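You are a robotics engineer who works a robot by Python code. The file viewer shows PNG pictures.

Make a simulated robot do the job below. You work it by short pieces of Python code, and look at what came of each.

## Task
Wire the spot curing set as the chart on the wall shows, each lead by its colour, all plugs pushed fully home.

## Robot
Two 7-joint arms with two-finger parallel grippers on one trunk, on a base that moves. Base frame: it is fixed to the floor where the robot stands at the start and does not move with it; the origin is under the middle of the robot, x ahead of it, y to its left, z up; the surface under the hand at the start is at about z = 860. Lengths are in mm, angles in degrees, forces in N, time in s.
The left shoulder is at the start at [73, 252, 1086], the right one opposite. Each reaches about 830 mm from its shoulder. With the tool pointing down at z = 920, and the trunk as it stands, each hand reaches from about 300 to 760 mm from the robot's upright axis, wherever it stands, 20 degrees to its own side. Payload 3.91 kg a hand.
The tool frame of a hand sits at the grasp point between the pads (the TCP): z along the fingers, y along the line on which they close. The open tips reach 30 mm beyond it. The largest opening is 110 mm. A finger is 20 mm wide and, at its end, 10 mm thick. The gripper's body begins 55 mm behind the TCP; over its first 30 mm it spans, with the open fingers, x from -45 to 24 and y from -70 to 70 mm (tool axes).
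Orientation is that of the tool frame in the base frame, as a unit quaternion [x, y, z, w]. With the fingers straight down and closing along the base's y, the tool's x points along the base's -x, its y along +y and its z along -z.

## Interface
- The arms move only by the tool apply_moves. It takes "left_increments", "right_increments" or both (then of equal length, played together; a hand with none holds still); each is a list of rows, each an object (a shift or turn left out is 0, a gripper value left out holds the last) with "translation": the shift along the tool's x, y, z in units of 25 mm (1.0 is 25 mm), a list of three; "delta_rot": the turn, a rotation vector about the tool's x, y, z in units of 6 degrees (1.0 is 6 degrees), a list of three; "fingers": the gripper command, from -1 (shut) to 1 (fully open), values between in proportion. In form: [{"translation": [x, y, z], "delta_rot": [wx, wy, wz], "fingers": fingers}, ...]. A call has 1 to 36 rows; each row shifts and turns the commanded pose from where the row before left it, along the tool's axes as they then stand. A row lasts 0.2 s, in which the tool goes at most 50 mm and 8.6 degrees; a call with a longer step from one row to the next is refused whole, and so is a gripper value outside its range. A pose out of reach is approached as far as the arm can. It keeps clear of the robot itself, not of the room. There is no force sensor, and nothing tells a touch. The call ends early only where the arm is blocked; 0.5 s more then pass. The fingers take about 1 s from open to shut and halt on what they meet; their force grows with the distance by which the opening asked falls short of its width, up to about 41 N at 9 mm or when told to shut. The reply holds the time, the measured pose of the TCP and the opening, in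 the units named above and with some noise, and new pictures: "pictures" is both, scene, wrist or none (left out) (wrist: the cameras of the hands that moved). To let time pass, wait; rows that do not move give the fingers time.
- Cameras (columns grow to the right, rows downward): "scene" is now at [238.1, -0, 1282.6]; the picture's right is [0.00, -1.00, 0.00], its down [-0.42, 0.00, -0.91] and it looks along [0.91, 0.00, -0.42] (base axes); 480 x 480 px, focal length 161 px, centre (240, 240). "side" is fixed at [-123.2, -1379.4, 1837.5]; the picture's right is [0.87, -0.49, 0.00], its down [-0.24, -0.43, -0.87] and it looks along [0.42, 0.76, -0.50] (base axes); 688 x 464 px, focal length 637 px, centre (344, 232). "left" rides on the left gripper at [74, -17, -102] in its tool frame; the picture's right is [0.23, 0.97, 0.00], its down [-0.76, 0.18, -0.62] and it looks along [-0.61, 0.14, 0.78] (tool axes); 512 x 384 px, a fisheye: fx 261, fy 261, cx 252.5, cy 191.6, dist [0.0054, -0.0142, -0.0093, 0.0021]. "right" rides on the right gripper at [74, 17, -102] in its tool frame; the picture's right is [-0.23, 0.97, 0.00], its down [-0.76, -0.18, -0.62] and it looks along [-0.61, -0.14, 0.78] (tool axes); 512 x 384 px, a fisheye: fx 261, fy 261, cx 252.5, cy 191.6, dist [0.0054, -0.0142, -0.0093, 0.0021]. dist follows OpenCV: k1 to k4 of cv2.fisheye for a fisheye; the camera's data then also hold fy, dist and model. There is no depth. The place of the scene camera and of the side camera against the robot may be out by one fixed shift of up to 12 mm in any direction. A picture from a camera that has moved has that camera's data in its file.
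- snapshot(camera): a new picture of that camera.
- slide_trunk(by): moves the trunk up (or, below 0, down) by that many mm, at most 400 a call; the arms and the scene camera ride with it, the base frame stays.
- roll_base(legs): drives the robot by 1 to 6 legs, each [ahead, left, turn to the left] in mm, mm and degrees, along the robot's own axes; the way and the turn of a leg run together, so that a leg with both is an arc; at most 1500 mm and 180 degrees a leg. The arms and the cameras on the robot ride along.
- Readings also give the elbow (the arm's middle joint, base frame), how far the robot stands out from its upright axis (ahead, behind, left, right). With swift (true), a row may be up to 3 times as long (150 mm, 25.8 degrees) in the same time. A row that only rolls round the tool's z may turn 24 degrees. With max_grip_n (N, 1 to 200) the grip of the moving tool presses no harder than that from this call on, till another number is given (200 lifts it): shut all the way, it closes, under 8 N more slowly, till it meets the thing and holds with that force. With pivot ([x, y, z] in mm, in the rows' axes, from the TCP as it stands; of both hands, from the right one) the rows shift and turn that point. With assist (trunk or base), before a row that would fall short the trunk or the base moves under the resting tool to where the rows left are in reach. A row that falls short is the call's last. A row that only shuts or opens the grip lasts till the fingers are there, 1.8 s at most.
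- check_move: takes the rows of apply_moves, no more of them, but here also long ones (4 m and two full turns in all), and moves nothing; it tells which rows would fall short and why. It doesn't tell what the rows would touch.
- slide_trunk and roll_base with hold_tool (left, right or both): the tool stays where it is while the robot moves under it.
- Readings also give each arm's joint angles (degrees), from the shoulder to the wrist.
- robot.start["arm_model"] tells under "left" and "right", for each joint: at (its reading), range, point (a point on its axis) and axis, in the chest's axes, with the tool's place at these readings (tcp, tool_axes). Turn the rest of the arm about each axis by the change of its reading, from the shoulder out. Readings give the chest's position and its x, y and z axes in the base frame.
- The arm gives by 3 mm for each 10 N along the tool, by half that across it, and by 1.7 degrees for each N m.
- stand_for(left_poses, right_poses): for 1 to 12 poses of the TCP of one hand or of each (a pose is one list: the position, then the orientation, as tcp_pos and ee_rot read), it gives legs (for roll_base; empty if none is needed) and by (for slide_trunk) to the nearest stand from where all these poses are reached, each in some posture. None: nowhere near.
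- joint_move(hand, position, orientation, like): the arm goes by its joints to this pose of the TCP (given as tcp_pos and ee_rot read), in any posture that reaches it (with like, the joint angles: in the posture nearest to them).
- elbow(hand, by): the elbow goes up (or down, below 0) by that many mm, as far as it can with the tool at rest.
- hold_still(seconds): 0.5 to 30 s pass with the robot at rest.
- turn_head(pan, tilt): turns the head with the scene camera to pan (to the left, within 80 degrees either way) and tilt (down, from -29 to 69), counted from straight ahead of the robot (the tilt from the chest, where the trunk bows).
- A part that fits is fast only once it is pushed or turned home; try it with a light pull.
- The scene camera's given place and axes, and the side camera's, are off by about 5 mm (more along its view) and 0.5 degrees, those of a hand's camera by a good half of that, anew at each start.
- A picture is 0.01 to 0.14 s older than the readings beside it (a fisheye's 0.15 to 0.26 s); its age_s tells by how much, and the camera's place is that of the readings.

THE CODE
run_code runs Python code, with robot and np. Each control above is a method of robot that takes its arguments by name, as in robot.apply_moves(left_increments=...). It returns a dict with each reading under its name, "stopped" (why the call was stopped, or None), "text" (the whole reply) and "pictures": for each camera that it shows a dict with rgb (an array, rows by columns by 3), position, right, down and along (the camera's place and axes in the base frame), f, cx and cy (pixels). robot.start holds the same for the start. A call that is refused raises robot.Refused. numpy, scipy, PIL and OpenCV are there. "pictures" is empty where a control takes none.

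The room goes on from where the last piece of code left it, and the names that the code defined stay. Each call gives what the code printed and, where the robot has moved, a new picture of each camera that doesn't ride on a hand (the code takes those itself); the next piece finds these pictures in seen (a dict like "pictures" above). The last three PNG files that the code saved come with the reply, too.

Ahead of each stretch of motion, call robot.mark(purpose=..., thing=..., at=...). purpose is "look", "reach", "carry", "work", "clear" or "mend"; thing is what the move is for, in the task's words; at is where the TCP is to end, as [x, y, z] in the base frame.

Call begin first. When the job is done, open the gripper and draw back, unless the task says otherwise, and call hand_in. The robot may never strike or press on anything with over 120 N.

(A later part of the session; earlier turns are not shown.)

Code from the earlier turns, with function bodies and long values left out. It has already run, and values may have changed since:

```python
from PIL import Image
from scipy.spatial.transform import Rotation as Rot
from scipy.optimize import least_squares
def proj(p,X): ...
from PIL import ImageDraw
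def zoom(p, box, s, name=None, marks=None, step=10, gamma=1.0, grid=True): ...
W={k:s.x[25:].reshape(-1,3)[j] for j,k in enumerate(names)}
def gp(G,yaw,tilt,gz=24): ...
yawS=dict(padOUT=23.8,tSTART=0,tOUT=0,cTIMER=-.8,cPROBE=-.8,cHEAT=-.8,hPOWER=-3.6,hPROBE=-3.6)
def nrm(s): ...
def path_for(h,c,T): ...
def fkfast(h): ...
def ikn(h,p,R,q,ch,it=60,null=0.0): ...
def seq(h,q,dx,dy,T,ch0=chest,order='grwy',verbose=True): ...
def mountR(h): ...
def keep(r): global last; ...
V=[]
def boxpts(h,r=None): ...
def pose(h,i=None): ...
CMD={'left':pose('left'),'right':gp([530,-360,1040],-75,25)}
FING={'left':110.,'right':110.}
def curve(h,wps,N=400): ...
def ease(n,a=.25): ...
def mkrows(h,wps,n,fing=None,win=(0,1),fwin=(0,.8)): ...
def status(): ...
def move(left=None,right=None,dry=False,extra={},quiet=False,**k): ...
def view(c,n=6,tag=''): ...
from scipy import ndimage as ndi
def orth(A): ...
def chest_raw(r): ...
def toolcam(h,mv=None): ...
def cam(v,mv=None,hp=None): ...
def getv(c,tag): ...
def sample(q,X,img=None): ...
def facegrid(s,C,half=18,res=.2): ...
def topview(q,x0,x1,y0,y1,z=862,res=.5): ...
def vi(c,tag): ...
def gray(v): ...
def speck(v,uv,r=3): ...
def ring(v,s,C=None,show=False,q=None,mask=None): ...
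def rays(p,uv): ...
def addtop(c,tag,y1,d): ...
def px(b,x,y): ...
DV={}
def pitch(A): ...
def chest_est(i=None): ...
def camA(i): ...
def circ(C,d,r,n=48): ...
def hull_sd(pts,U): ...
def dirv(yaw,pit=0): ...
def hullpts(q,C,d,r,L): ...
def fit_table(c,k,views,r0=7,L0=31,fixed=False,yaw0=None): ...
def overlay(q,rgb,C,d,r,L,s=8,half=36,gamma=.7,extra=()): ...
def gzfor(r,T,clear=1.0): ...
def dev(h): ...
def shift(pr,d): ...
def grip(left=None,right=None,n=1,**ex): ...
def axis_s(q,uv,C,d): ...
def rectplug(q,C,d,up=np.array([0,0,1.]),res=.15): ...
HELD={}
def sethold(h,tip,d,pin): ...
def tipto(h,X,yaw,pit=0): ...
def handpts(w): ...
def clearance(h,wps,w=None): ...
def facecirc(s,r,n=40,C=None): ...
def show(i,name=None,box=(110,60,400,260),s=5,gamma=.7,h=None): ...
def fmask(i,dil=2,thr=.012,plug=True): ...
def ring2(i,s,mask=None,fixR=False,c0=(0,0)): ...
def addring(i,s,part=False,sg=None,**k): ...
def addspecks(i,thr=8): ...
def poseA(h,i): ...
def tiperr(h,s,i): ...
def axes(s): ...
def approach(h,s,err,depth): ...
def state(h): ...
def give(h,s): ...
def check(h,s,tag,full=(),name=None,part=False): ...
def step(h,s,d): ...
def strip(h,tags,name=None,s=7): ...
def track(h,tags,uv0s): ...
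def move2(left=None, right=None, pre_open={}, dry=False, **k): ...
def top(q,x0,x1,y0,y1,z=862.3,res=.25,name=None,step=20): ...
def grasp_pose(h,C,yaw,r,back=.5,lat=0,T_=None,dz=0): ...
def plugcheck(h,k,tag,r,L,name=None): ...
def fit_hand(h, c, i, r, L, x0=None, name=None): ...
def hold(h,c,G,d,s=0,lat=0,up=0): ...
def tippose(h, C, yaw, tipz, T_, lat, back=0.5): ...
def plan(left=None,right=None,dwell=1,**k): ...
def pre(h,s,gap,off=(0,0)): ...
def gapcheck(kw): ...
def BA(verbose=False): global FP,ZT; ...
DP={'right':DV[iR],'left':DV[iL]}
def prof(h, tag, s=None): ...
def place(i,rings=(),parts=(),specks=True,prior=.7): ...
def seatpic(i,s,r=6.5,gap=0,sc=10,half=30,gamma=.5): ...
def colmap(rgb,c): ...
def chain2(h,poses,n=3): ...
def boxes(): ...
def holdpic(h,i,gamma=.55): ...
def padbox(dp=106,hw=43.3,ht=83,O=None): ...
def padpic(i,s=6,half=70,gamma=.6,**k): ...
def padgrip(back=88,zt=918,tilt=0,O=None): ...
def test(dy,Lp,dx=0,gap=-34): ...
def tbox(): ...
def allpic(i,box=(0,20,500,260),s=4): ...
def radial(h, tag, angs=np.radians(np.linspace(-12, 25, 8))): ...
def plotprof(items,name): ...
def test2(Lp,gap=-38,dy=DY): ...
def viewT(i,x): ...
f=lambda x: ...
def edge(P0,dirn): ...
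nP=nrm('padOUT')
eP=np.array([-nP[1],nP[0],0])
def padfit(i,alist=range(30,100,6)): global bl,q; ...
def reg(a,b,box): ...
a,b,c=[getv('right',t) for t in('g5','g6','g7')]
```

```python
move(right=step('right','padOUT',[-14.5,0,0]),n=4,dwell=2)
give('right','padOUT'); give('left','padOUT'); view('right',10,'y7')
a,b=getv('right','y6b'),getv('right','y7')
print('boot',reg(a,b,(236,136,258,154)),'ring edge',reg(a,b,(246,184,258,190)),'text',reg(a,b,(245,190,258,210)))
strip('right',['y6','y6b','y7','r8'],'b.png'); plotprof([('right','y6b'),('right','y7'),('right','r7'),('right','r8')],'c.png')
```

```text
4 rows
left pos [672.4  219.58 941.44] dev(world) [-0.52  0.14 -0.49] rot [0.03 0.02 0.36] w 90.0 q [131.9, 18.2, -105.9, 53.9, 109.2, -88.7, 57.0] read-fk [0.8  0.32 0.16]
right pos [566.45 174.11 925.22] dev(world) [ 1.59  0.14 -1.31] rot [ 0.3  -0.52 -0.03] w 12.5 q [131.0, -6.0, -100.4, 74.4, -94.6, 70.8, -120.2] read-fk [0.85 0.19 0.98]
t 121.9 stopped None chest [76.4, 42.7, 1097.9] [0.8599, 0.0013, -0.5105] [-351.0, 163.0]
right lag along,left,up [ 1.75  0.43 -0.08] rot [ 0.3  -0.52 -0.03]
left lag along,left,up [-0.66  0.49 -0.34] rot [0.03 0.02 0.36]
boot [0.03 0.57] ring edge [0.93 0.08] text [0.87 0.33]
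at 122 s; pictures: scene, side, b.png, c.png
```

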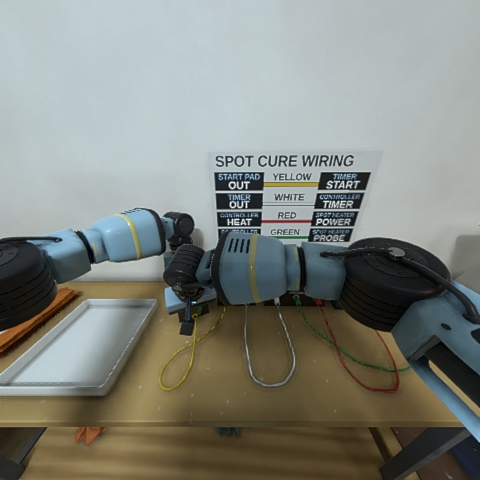

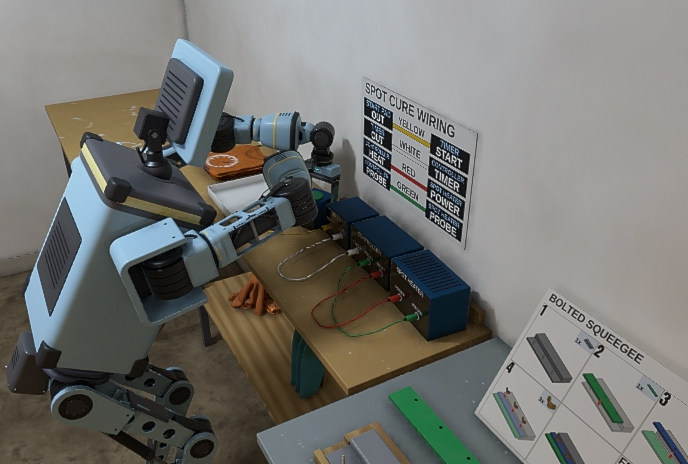

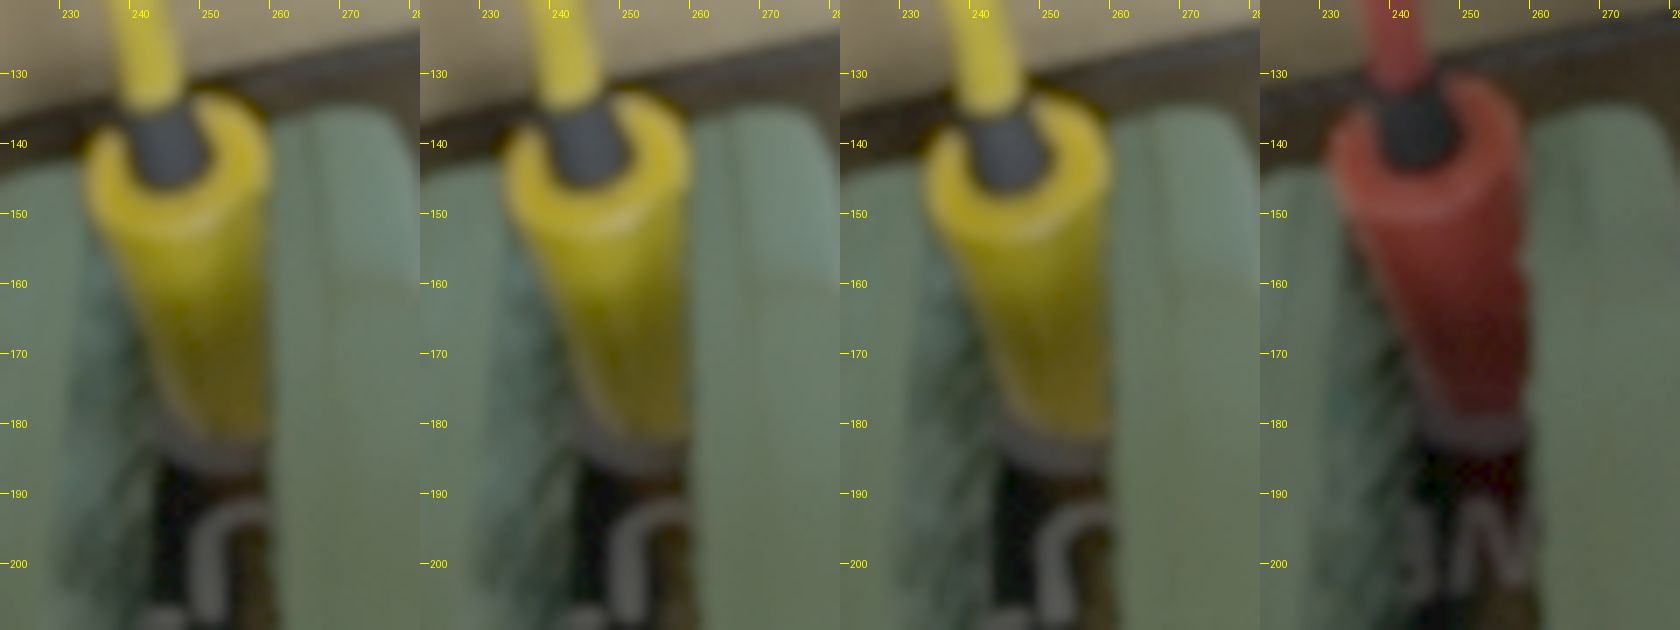

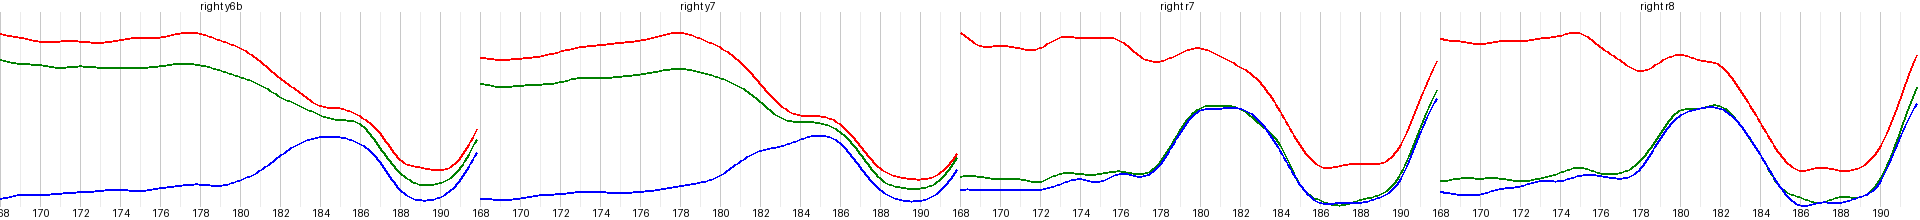

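```python
C7=CMD['right']
def turn_about(pr,X,rv):
    Q=Rot.from_rotvec(np.radians(rv)).as_matrix(); return X+Q@(pr[0]-X),Q@pr[1]
p1=step('right','padOUT',[14.5+4.5,0,-.8])[0]; H=HELD['right']; Xf=p1[0]+p1[1]@(H['tip']-H['d']*30)
w=[turn_about(p1,Xf,-1.5*eP+np.array([0,0,1.2]))]
move(right=w,n=6,dwell=2)
give('right','padOUT'); give('left','padOUT'); view('right',10,'y8')
a,b=getv('right','y6b'),getv('right','y8')
print('boot',reg(a,b,(236,136,258,154)),'ring edge',reg(a,b,(246,184,258,190)),'text',reg(a,b,(245,190,258,210)))
strip('right',['y6b','y7','y8','r8'],'b.png'); plotprof([('right','y6b'),('right','y7'),('right','y8'),('right','r8')],'c.png')
```

```text
6 rows
left pos [676.76 224.41 942.11] dev(world) [3.83 4.97 0.19] rot [ 0.2  -0.47  1.12] w 90.0 q [131.7, 18.1, -106.0, 52.7, 108.9, -88.5, 56.7] read-fk [-0.76 -0.51 -0.71]
right pos [572.3  177.67 926.12] dev(world) [-9.63 -3.03  1.02] rot [-0.71  1.59  0.02] w 12.5 q [130.4, -7.1, -100.0, 71.2, -93.4, 71.2, -123.9] read-fk [-0.6   0.33 -0.42]
t 123.6 stopped None chest [74.3, 41.3, 1097.8] [0.8604, 0.0017, -0.5096] [-351.0, 163.0]
right lag along,left,up [-9.82  1.92  2.25] rot [-0.71  1.59  0.02]
left lag along,left,up [5.25 3.22 0.34] rot [ 0.2  -0.47  1.12]
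boot [0.02 0.24] ring edge [ 0.25 -0.33] text [ 0.44 -0.05]
at 124 s; pictures: scene, side, b.png, c.png
```

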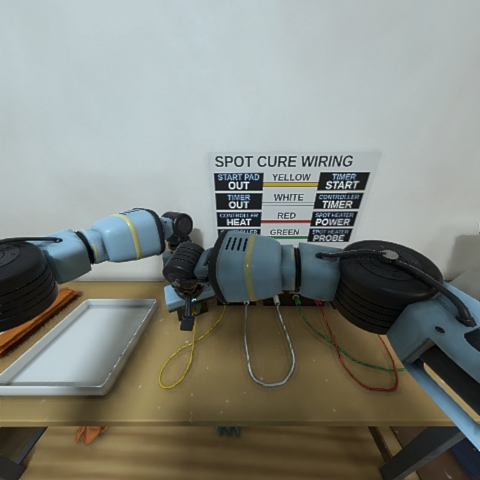

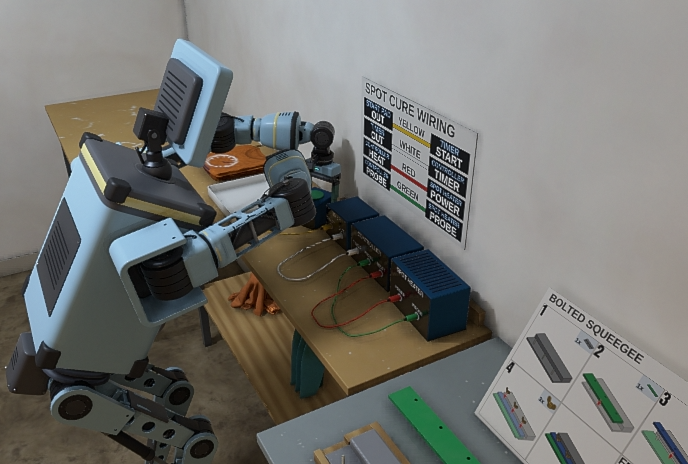

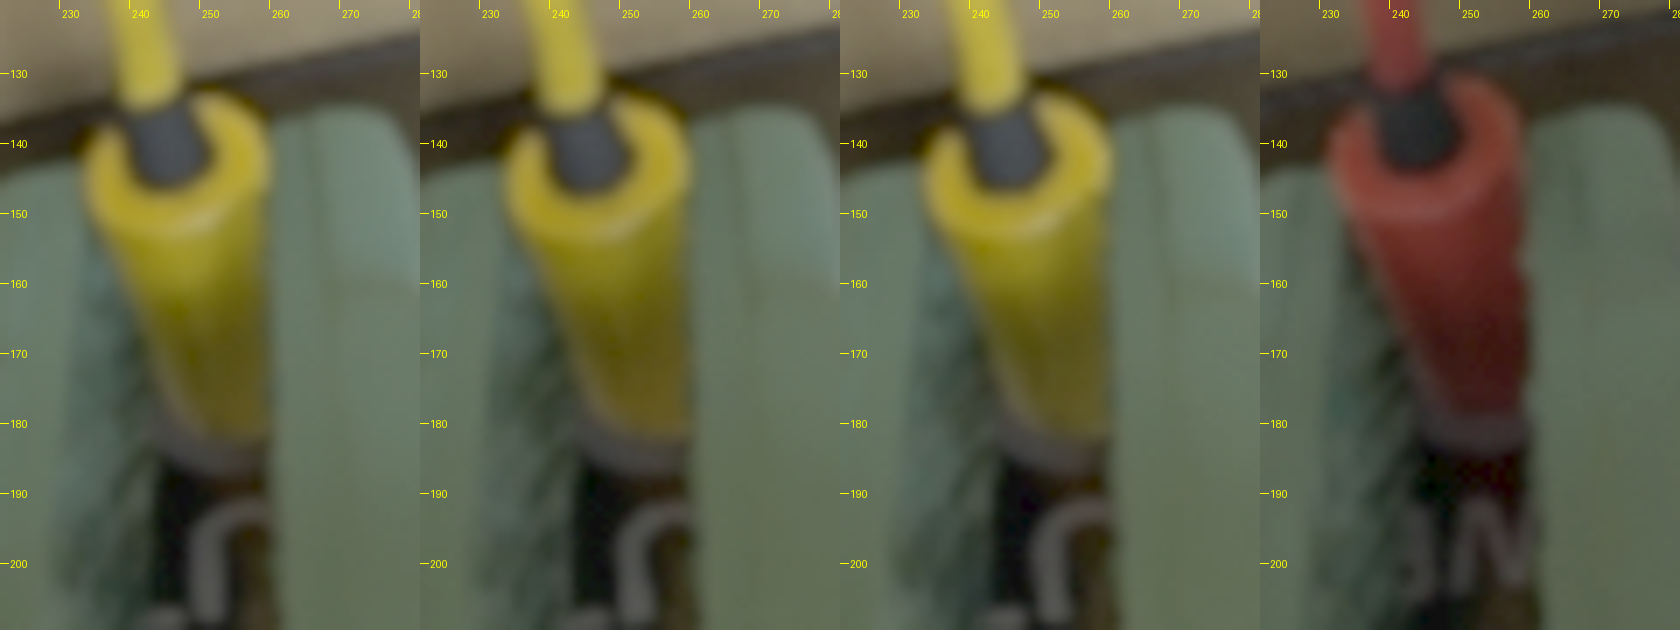

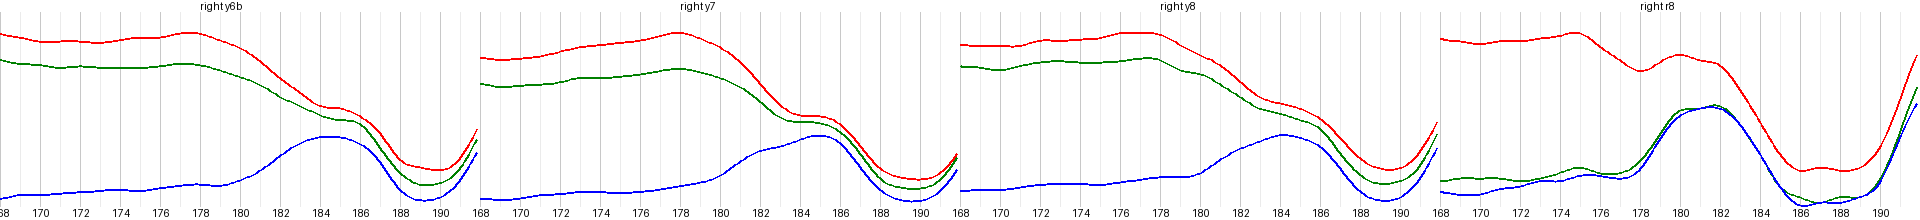

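```python
move(right=[C7],n=4,dwell=1)
give('right','padOUT'); give('left','padOUT'); view('right',8,'y9')
a,b=getv('right','y7'),getv('right','y9'); d9=reg(a,b,(245,190,258,210)); print('boot',reg(a,b,(236,136,258,154)),'text',d9)
strip('right',['y7','y8','y9'],'b.png')
Rr=[shift(CMD['right'],-12*nP+[0,0,28]),gp((535,125,975),18,20),gp((490,20,1000),8,20)]
L=[shift(CMD['left'],[0,0,48]),padgrip(back=52,zt=988,tilt=-4)]
print(clearance('right',Rr,32),clearance('left',L,110))
kw,hs,n=plan(L,Rr,n=11,wl=(.1,1)); gapcheck(kw); print(robot.check_move(**kw)['text'])
t,f_=curve('left',L)
for s_ in np.linspace(0,t[-1],8): print(axes('padOUT').T@(f_(s_)[0]-W['padOUT']))
```

```text
4 rows
left pos [672.55 220.03 941.5 ] dev(world) [-0.38  0.59 -0.42] rot [ 0.18 -0.25  0.19] w 90.0 q [132.0, 18.3, -106.0, 54.2, 109.0, -88.5, 57.0] read-fk [ 0.45  0.77 -0.3 ]
right pos [565.97 174.61 925.6 ] dev(world) [ 1.11  0.64 -0.94] rot [ 0.65 -0.56  0.1 ] w 12.5 q [130.9, -5.8, -100.2, 74.7, -94.8, 70.6, -120.1] read-fk [-0.07 -0.61  0.8 ]
t 124.7 stopped None chest [77.0, 42.9, 1098.3] [0.8598, 0.0014, -0.5105] [-351.0, 163.0]
right lag along,left,up [1.51 1.08 0.29] rot [ 0.65 -0.56  0.1 ]
left lag along,left,up [-0.34  0.84 -0.27] rot [ 0.18 -0.25  0.19]
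boot [-0.    0.05] text [ 0.   -0.15]
(7.2, 'p', np.float64(0.0), [-10.0, 10.0, 30.0]) (10.3, 'p', np.float64(0.37), [-10.0, -0.0, 30.0])
[(112, 26), (117, 28), (128, 36), (144, 51), (163, 68), (182, 82), (199, 96), (213, 107), (223, 116), (230, 120), (234, 122), (234, 122)]
every row is in reach
[90.41  0.74 41.93]
[90.41  0.74 57.38]
[90.41  0.74 71.39]
[90.41  0.74 83.69]
[89.61  0.72 94.12]
[ 82.27   0.57 103.39]
[ 69.5    0.31 111.42]
[ 54.09  -0.   117.93]
at 125 s; pictures: scene, side, b.png
```

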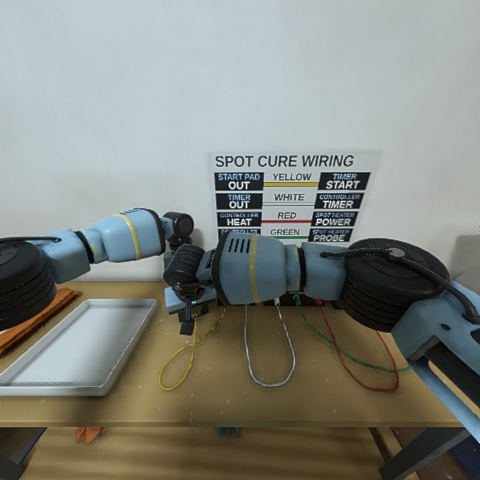

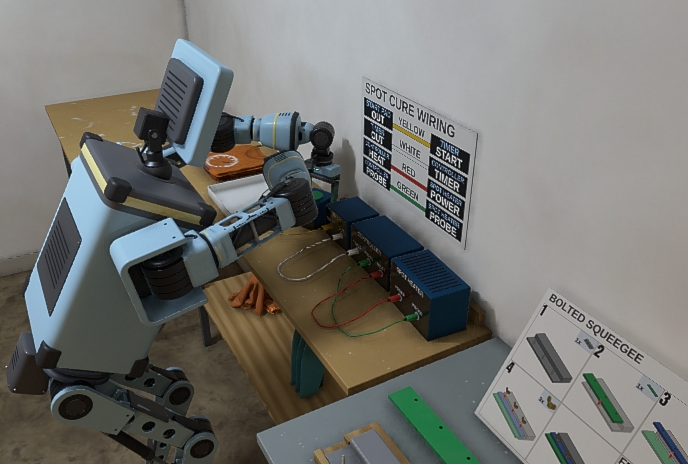

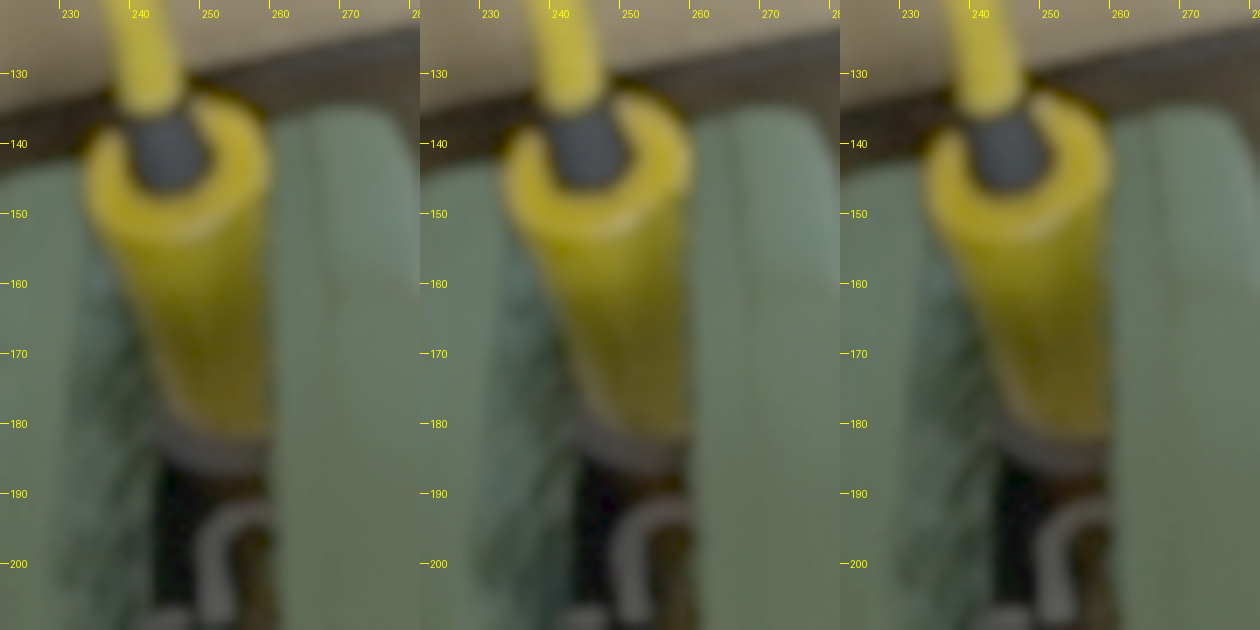

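```python
robot.mark(purpose='clear',thing='start pad and its yellow plug',at=[float(x) for x in Rr[-1][0]])
grip(left=110,right=32); HELD.pop('right')
move(left=L,right=Rr,n=11,wl=(.1,1),dwell=2)
view('left',12,'top'); iL=len(V)-1; view('right',10,'out'); iR=len(V)-1
Image.fromarray(np.hstack([V[iL]['rgb'],V[iR]['rgb']])).resize((1920,720),Image.BICUBIC).save('a.png')
q=camA(iL); print(axes('padOUT').T@(q['position']-W['padOUT']))
Image.fromarray(seatpic(iL,'padOUT',7,sc=18,half=30,gamma=.8)).save('b.png')
```

```text
left pos [673.04 220.76 941.25] dev(world) [ 0.11  1.31 -0.68] rot [ 0.18 -0.22  0.26] w 109.9 q [131.9, 18.3, -106.0, 54.0, 109.0, -88.5, 56.9] read-fk [ 0.06  0.04 -0.25]
right pos [564.44 172.24 925.33] dev(world) [-0.43 -1.73 -1.21] rot [ 0.1  -0.12 -0.48] w 32.2 q [131.0, -5.8, -100.3, 74.8, -94.4, 71.3, -119.7] read-fk [-0.84  0.96 -0.03]
t 125.5 stopped None chest [76.6, 42.4, 1098.3] [0.86, 0.0013, -0.5103] [-351.0, 163.0]
11 rows
left pos [ 638.83  205.42 1018.44] dev(world) [-0.99  0.93  0.51] rot [ 0.17 -0.25  0.24] w 109.9 q [140.1, 21.0, -103.8, 63.1, 112.3, -94.1, 63.8] read-fk [ 0.07 -0.52 -0.64]
right pos [ 480.54   17.44 1021.78] dev(world) [-1.34 -1.42 -0.77] rot [ 0.07 -0.18 -0.01] w 32.2 q [145.4, 20.6, -95.4, 112.6, -87.5, 82.1, -95.7] read-fk [-0.54 -0.54 -0.18]
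t 128.2 stopped None chest [74.8, 41.8, 1095.9] [0.8593, 0.0014, -0.5114] [-351.0, 163.0]
[-11.38 -17.53 223.5 ]
at 128 s; pictures: scene, side, a.png, b.png
```

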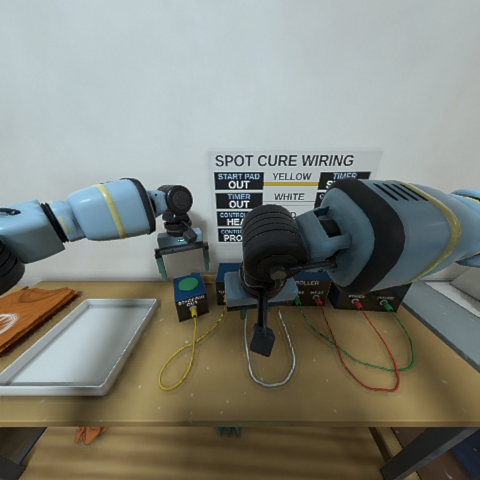

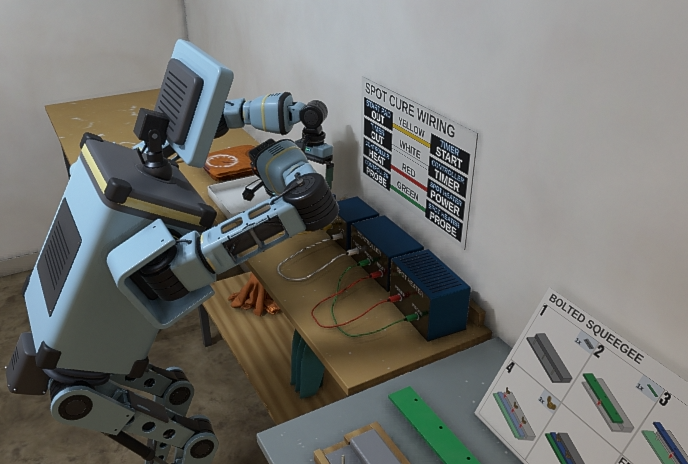

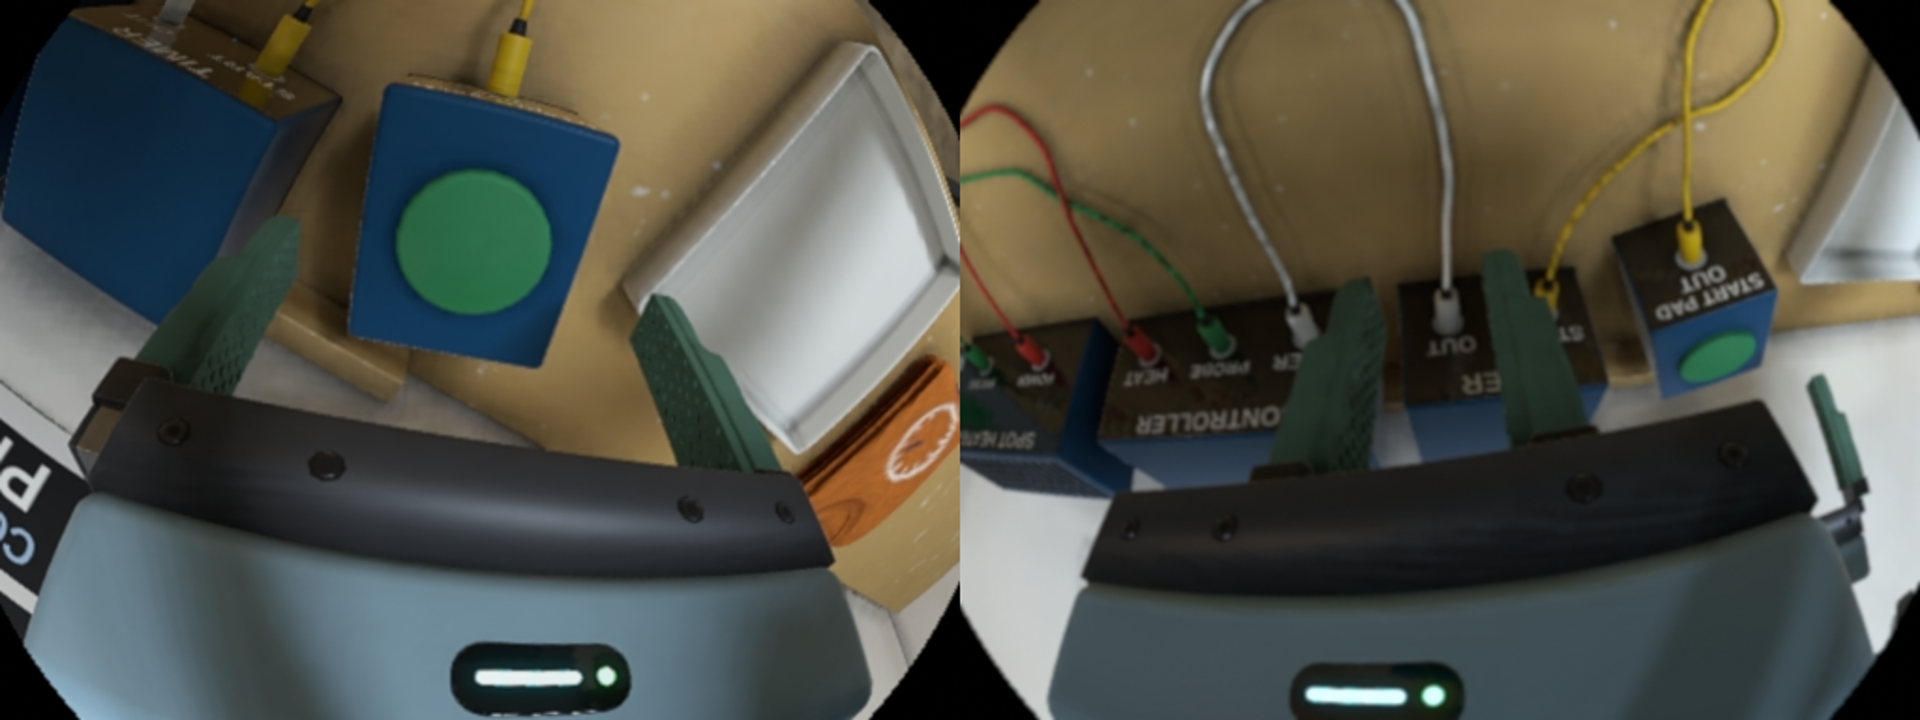

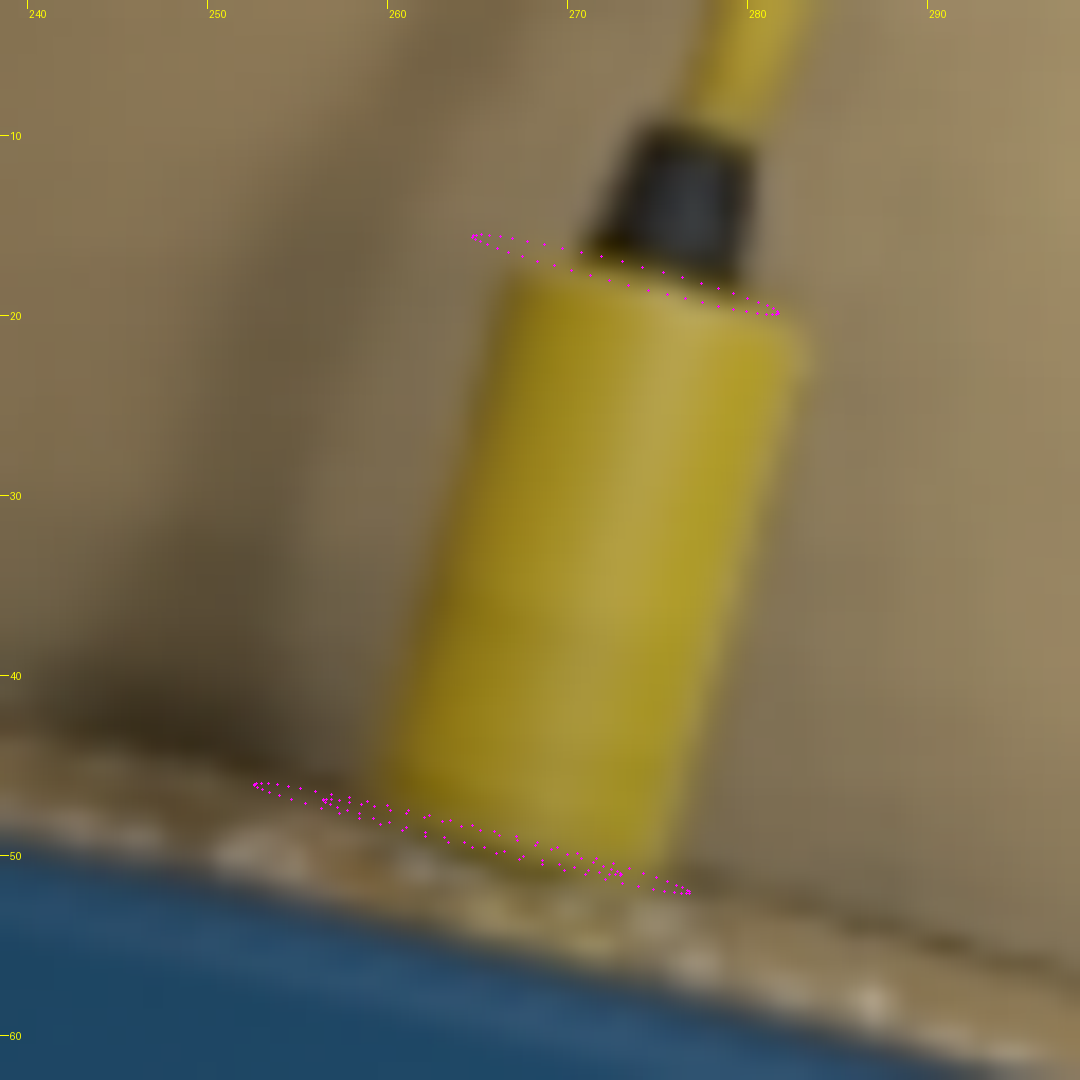

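```python
def lineprof(i,s,z,lat,a0,a1,nm):
    q=camA(i); A=axes(s); ts=np.arange(a0,a1,.1); rgb=V[i]['rgb'].astype(float); out=[]
    for l in lat:
        X=W[s]+np.outer(ts,A[:,0])+l*A[:,1]+[0,0,z-900]; uv=proj(q,X); out.append([ndi.map_coordinates(rgb[...,c],[uv[:,1],uv[:,0]],order=3) for c in range(3)])
    return nm,ts,np.mean(out,0).T
def plots(items,name,cols=3):
    Wd=620;H=230; im=Image.new('RGB',(Wd*cols,H*((len(items)+cols-1)//cols)),'white'); d=ImageDraw.Draw(im)
    for k,(nm,ts,P) in enumerate(items):
        x0,y0=Wd*(k%cols),H*(k//cols); m=P.max()*1.05; sc=600/(ts[-1]-ts[0])
        for r in range(int(np.ceil(ts[0])),int(ts[-1])+1):
            d.line([(x0+(r-ts[0])*sc,y0+12),(x0+(r-ts[0])*sc,y0+H-14)],fill=(210,210,210)); d.text((x0+(r-ts[0])*sc-6,y0+H-13),str(r),fill='black')
        for c,col in enumerate(('red','green','blue')): d.line([(x0+(a-ts[0])*sc,y0+H-15-p/m*(H-30)) for a,p in zip(ts,P[:,c])],fill=col,width=2)
        d.text((x0+200,y0),nm,fill='black')
    im.save(name)
it=[]; j=vi('left','ph0')
for i_,s_,o in((iL,'padOUT',1.3),(j,'tSTART',0),(j,'tOUT',0)):
    print(s_,axes(s_).T@(camA(i_)['position']-W[s_]))
    it+=[lineprof(i_,s_,907,(o-1,o,o+1),-34,-20,s_+' rear'),lineprof(i_,s_,907,(o-2,o,o+2),-7,7,s_+' front'),lineprof(i_,s_,860,(-24,-22,-20,-18,18,20,22,24),-7,7,s_+' bottom edge')]
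plots(it,'a.png')
Image.fromarray(np.hstack([seatpic(j,'tSTART',7,sc=14,half=30,gamma=.8),seatpic(j,'tOUT',7,sc=14,half=30,gamma=.8)])).save('b.png')
```

```text
padOUT [-11.38 -17.53 223.5 ]
tSTART [-16.08 -54.36 226.8 ]
tOUT [-15.96   9.59 226.81]
at 128 s; pictures: a.png, b.png
```

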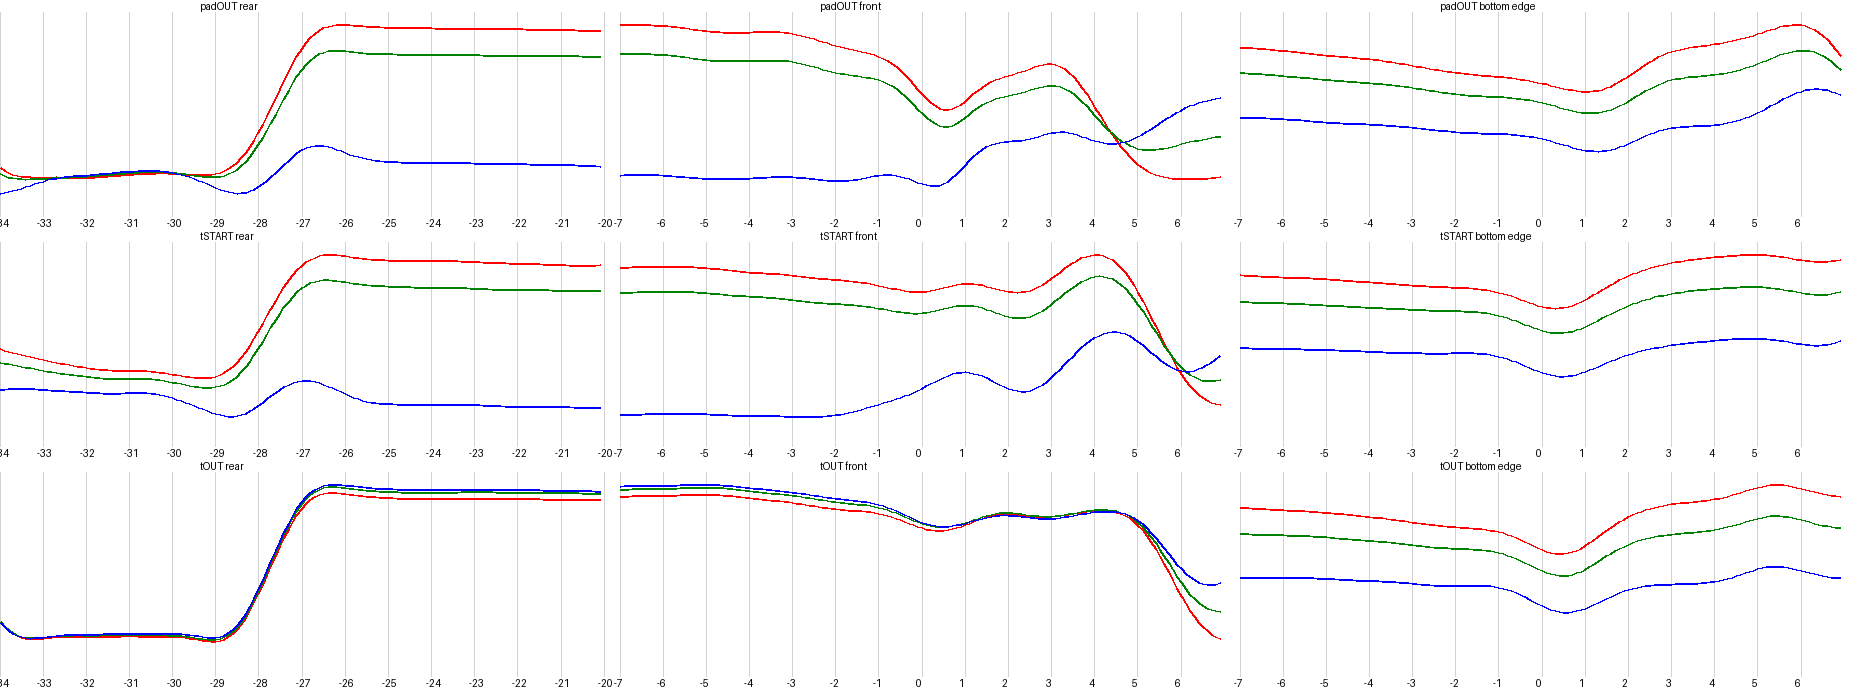

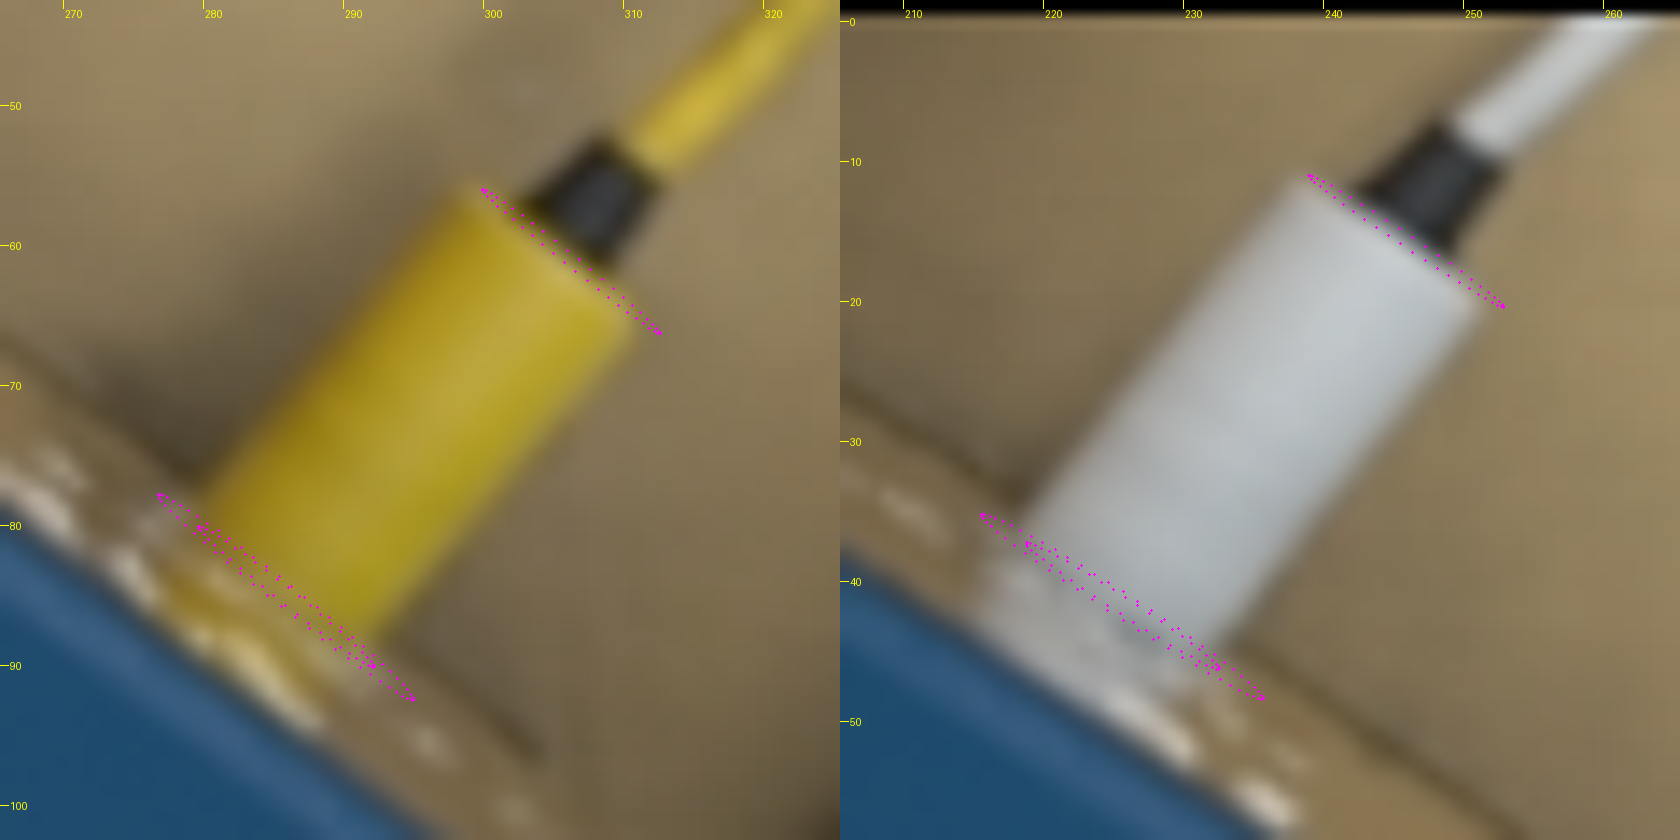

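```python
nH=nrm('hPROBE'); print(yawS['hPROBE'])
Gh=W['hPROBE']-16*nH+[.5,.8,.6]
Pf=gp(Gh,yawS['hPROBE'],20,27.3)
Rr=[gp((520,-250,985),-2,20),shift(Pf,-30*nH+[0,3,48]),shift(Pf,-10*nH+[0,0,22]),Pf]
L=[gp((590,230,1020),20,2),gp((500,290,1045),10,10)]
print(clearance('right',Rr,32),clearance('left',L,110))
kw,hs,n=plan(L,Rr,wl=(0,.7)); gapcheck(kw)
robot.mark(purpose='reach',thing='green plug in SPOT HEATER PROBE',at=[float(x) for x in Pf[0]])
if move(left=L,right=Rr,wl=(0,.7),dwell=2):
    view('right',10,'hq'); i=len(V)-1
    Image.fromarray(V[i]['rgb']).resize((1280,960),Image.BICUBIC).save('a.png')
    Image.fromarray(seatpic(i,'hPROBE',7,sc=12,half=45,gamma=.55)).save('b.png')
```

```text
-3.7
(5.3, 'h', np.float64(1.0), [-10.0, 10.0, 30.0]) (35.3, 't', np.float64(0.0), [10.0, -10.0, 30.0])
[(239, 123), (249, 128), (264, 140), (287, 162), (318, 194), (353, 231), (389, 272), (427, 312), (467, 350), (507, 390), (548, 429), (591, 471), (631, 510), (663, 541), (683, 560), (691, 567), (697, 572), (700, 575), (702, 577), (702, 577)]
19 rows
left pos [ 495.51  288.86 1068.29] dev(world) [-0.39 -0.41 -0.35] rot [0.01 0.29 0.09] w 109.9 q [152.8, 51.0, -99.3, 111.9, 105.2, -94.0, 69.9] read-fk [-0.21 -0.16 -0.09]
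right pos [ 584.01 -396.5   925.45] dev(world) [-2.2  -1.9  -0.79] rot [ 0.15 -0.19 -0.17] w 32.2 q [136.3, 69.6, -106.5, 98.7, -96.1, 70.3, -145.6] read-fk [-0.51  0.1  -0.85]
t 132.6 stopped None chest [74.9, 41.7, 1095.6] [0.8591, 0.0015, -0.5117] [-351.0, 163.0]
at 133 s; pictures: scene, side, a.png, b.png
```

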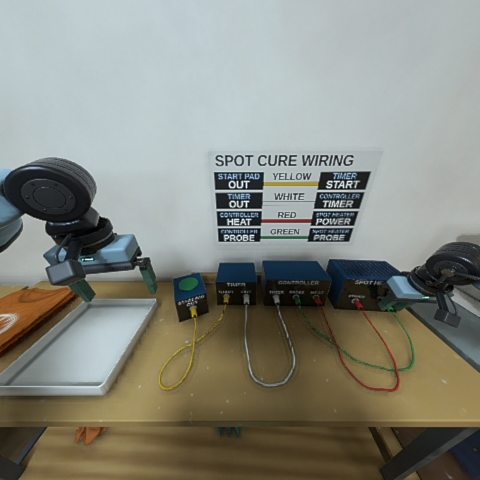

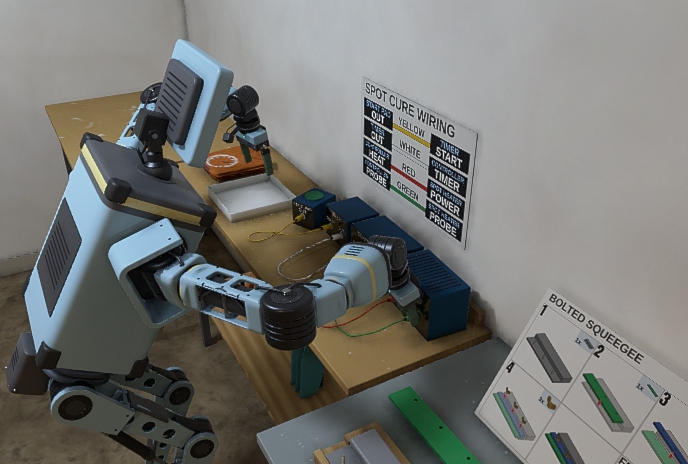

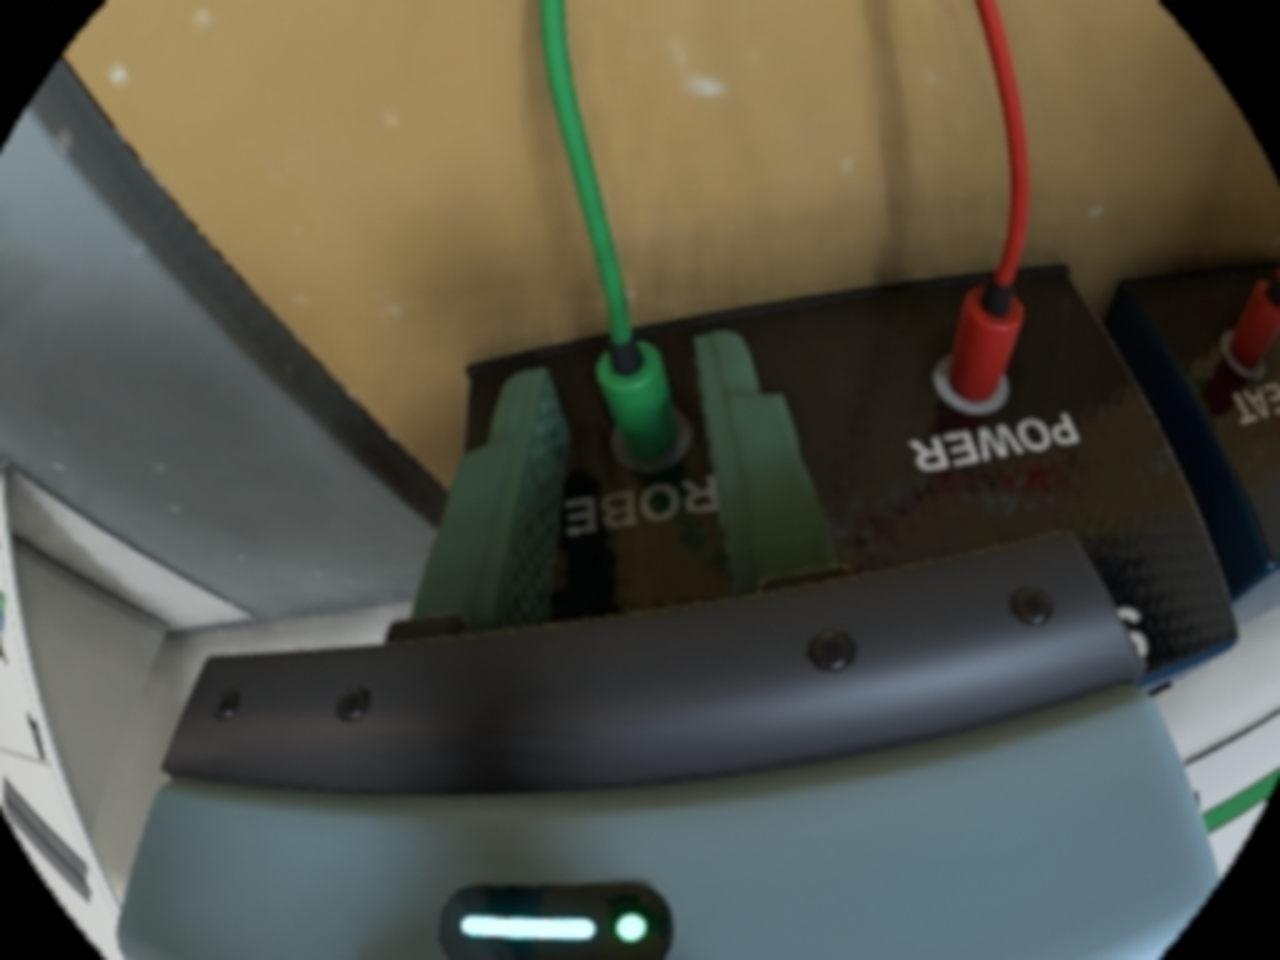

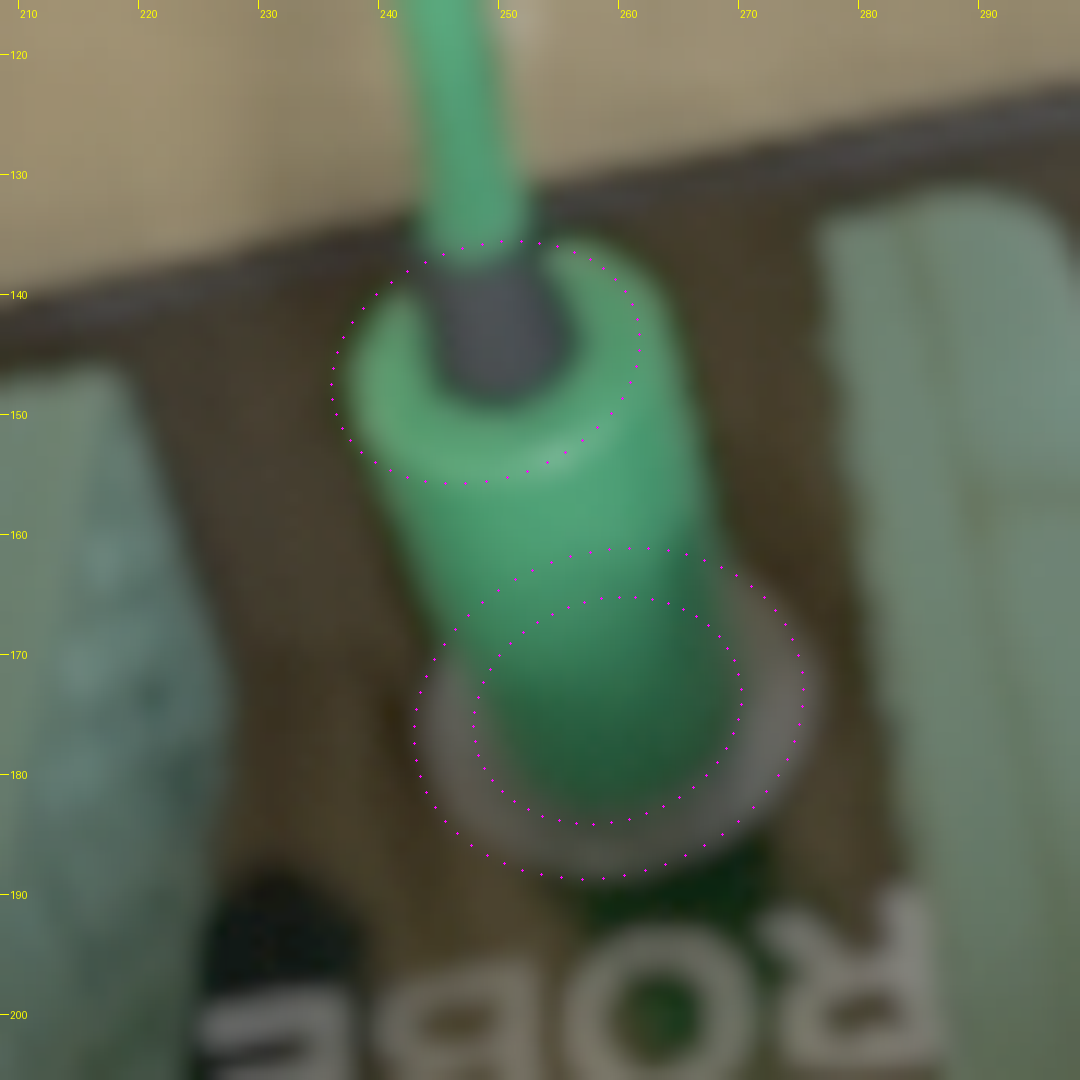

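```python
robot.mark(purpose='work',thing='green plug in SPOT HEATER PROBE (press home)',at=[float(x) for x in CMD['right'][0]+7*nH])
d=axes('hPROBE')@np.array([1.,2.1,0]); R=CMD['right'][1]
rows=[dict(translation=[float(x) for x in R.T@d/25],fingers=26/55-1),dict(fingers=18/55-1),dict(fingers=-1.),dict(fingers=-1.)]
keep(robot.apply_moves(right_increments=rows)); CMD['right']=shift(CMD['right'],d); FING['right']=0; status()
view('right',10,'h1'); S0={h:state(h) for h in CMD}
if 11<last['right_width']<14:
    move(right=step('right','hPROBE',[7,0,0]),n=4,dwell=2); give('right','hPROBE'); view('right',10,'h2')
    a,b=getv('right','h1'),getv('right','h2')
    print('boot',reg(a,b,(236,136,258,154)),'ring edge',reg(a,b,(246,184,258,190)),'text',reg(a,b,(245,190,258,210)),'speck',reg(a,b,(270,25,295,45)),'POWER',reg(a,b,(362,165,432,192)))
    strip('right',['g7','h1','h2','y9'],'b.png'); plotprof([('right','g7'),('right','h1'),('right','h2'),('right','y9')],'c.png')
```

```text
left pos [ 495.46  288.85 1068.38] dev(world) [-0.44 -0.42 -0.26] rot [0.02 0.28 0.09] w 109.9 q [152.8, 51.0, -99.3, 111.9, 105.2, -94.0, 69.9] read-fk [-0.16 -0.25 -0.08]
right pos [ 584.48 -394.69  924.89] dev(world) [-2.86 -2.13 -1.36] rot [ 0.07 -0.07 -0.27] w 12.4 q [136.2, 69.3, -106.5, 98.7, -96.2, 70.4, -145.2] read-fk [-0.38  0.29  0.81]
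t 133.9 stopped None chest [74.8, 41.6, 1095.6] [0.8592, 0.0015, -0.5117] [-351.0, 163.0]
4 rows
left pos [ 495.18  288.85 1069.9 ] dev(world) [-0.71 -0.43  1.26] rot [-0.01  0.2   0.08] w 109.9 q [152.8, 51.0, -99.3, 111.9, 105.2, -94.0, 69.9] read-fk [-1.68  0.05 -1.4 ]
right pos [ 586.25 -394.7   926.64] dev(world) [-8.07 -1.68  0.4 ] rot [0.19 0.75 0.  ] w 12.4 q [136.0, 68.6, -106.3, 97.5, -95.2, 71.0, -146.2] read-fk [-0.95  0.4  -1.74]
t 135.2 stopped None chest [73.9, 43.3, 1096.1] [0.8599, 0.0012, -0.5104] [-351.0, 163.0]
right lag along,left,up [-5.23  0.11  1.76] rot [0.19 0.75 0.  ]
boot [ 0.01 -0.03] ring edge [-0.11 -0.32] text [-0.18 -0.62] speck [ 0.26 -0.27] POWER [ 0.16 -0.57]
at 135 s; pictures: scene, side, b.png, c.png
```

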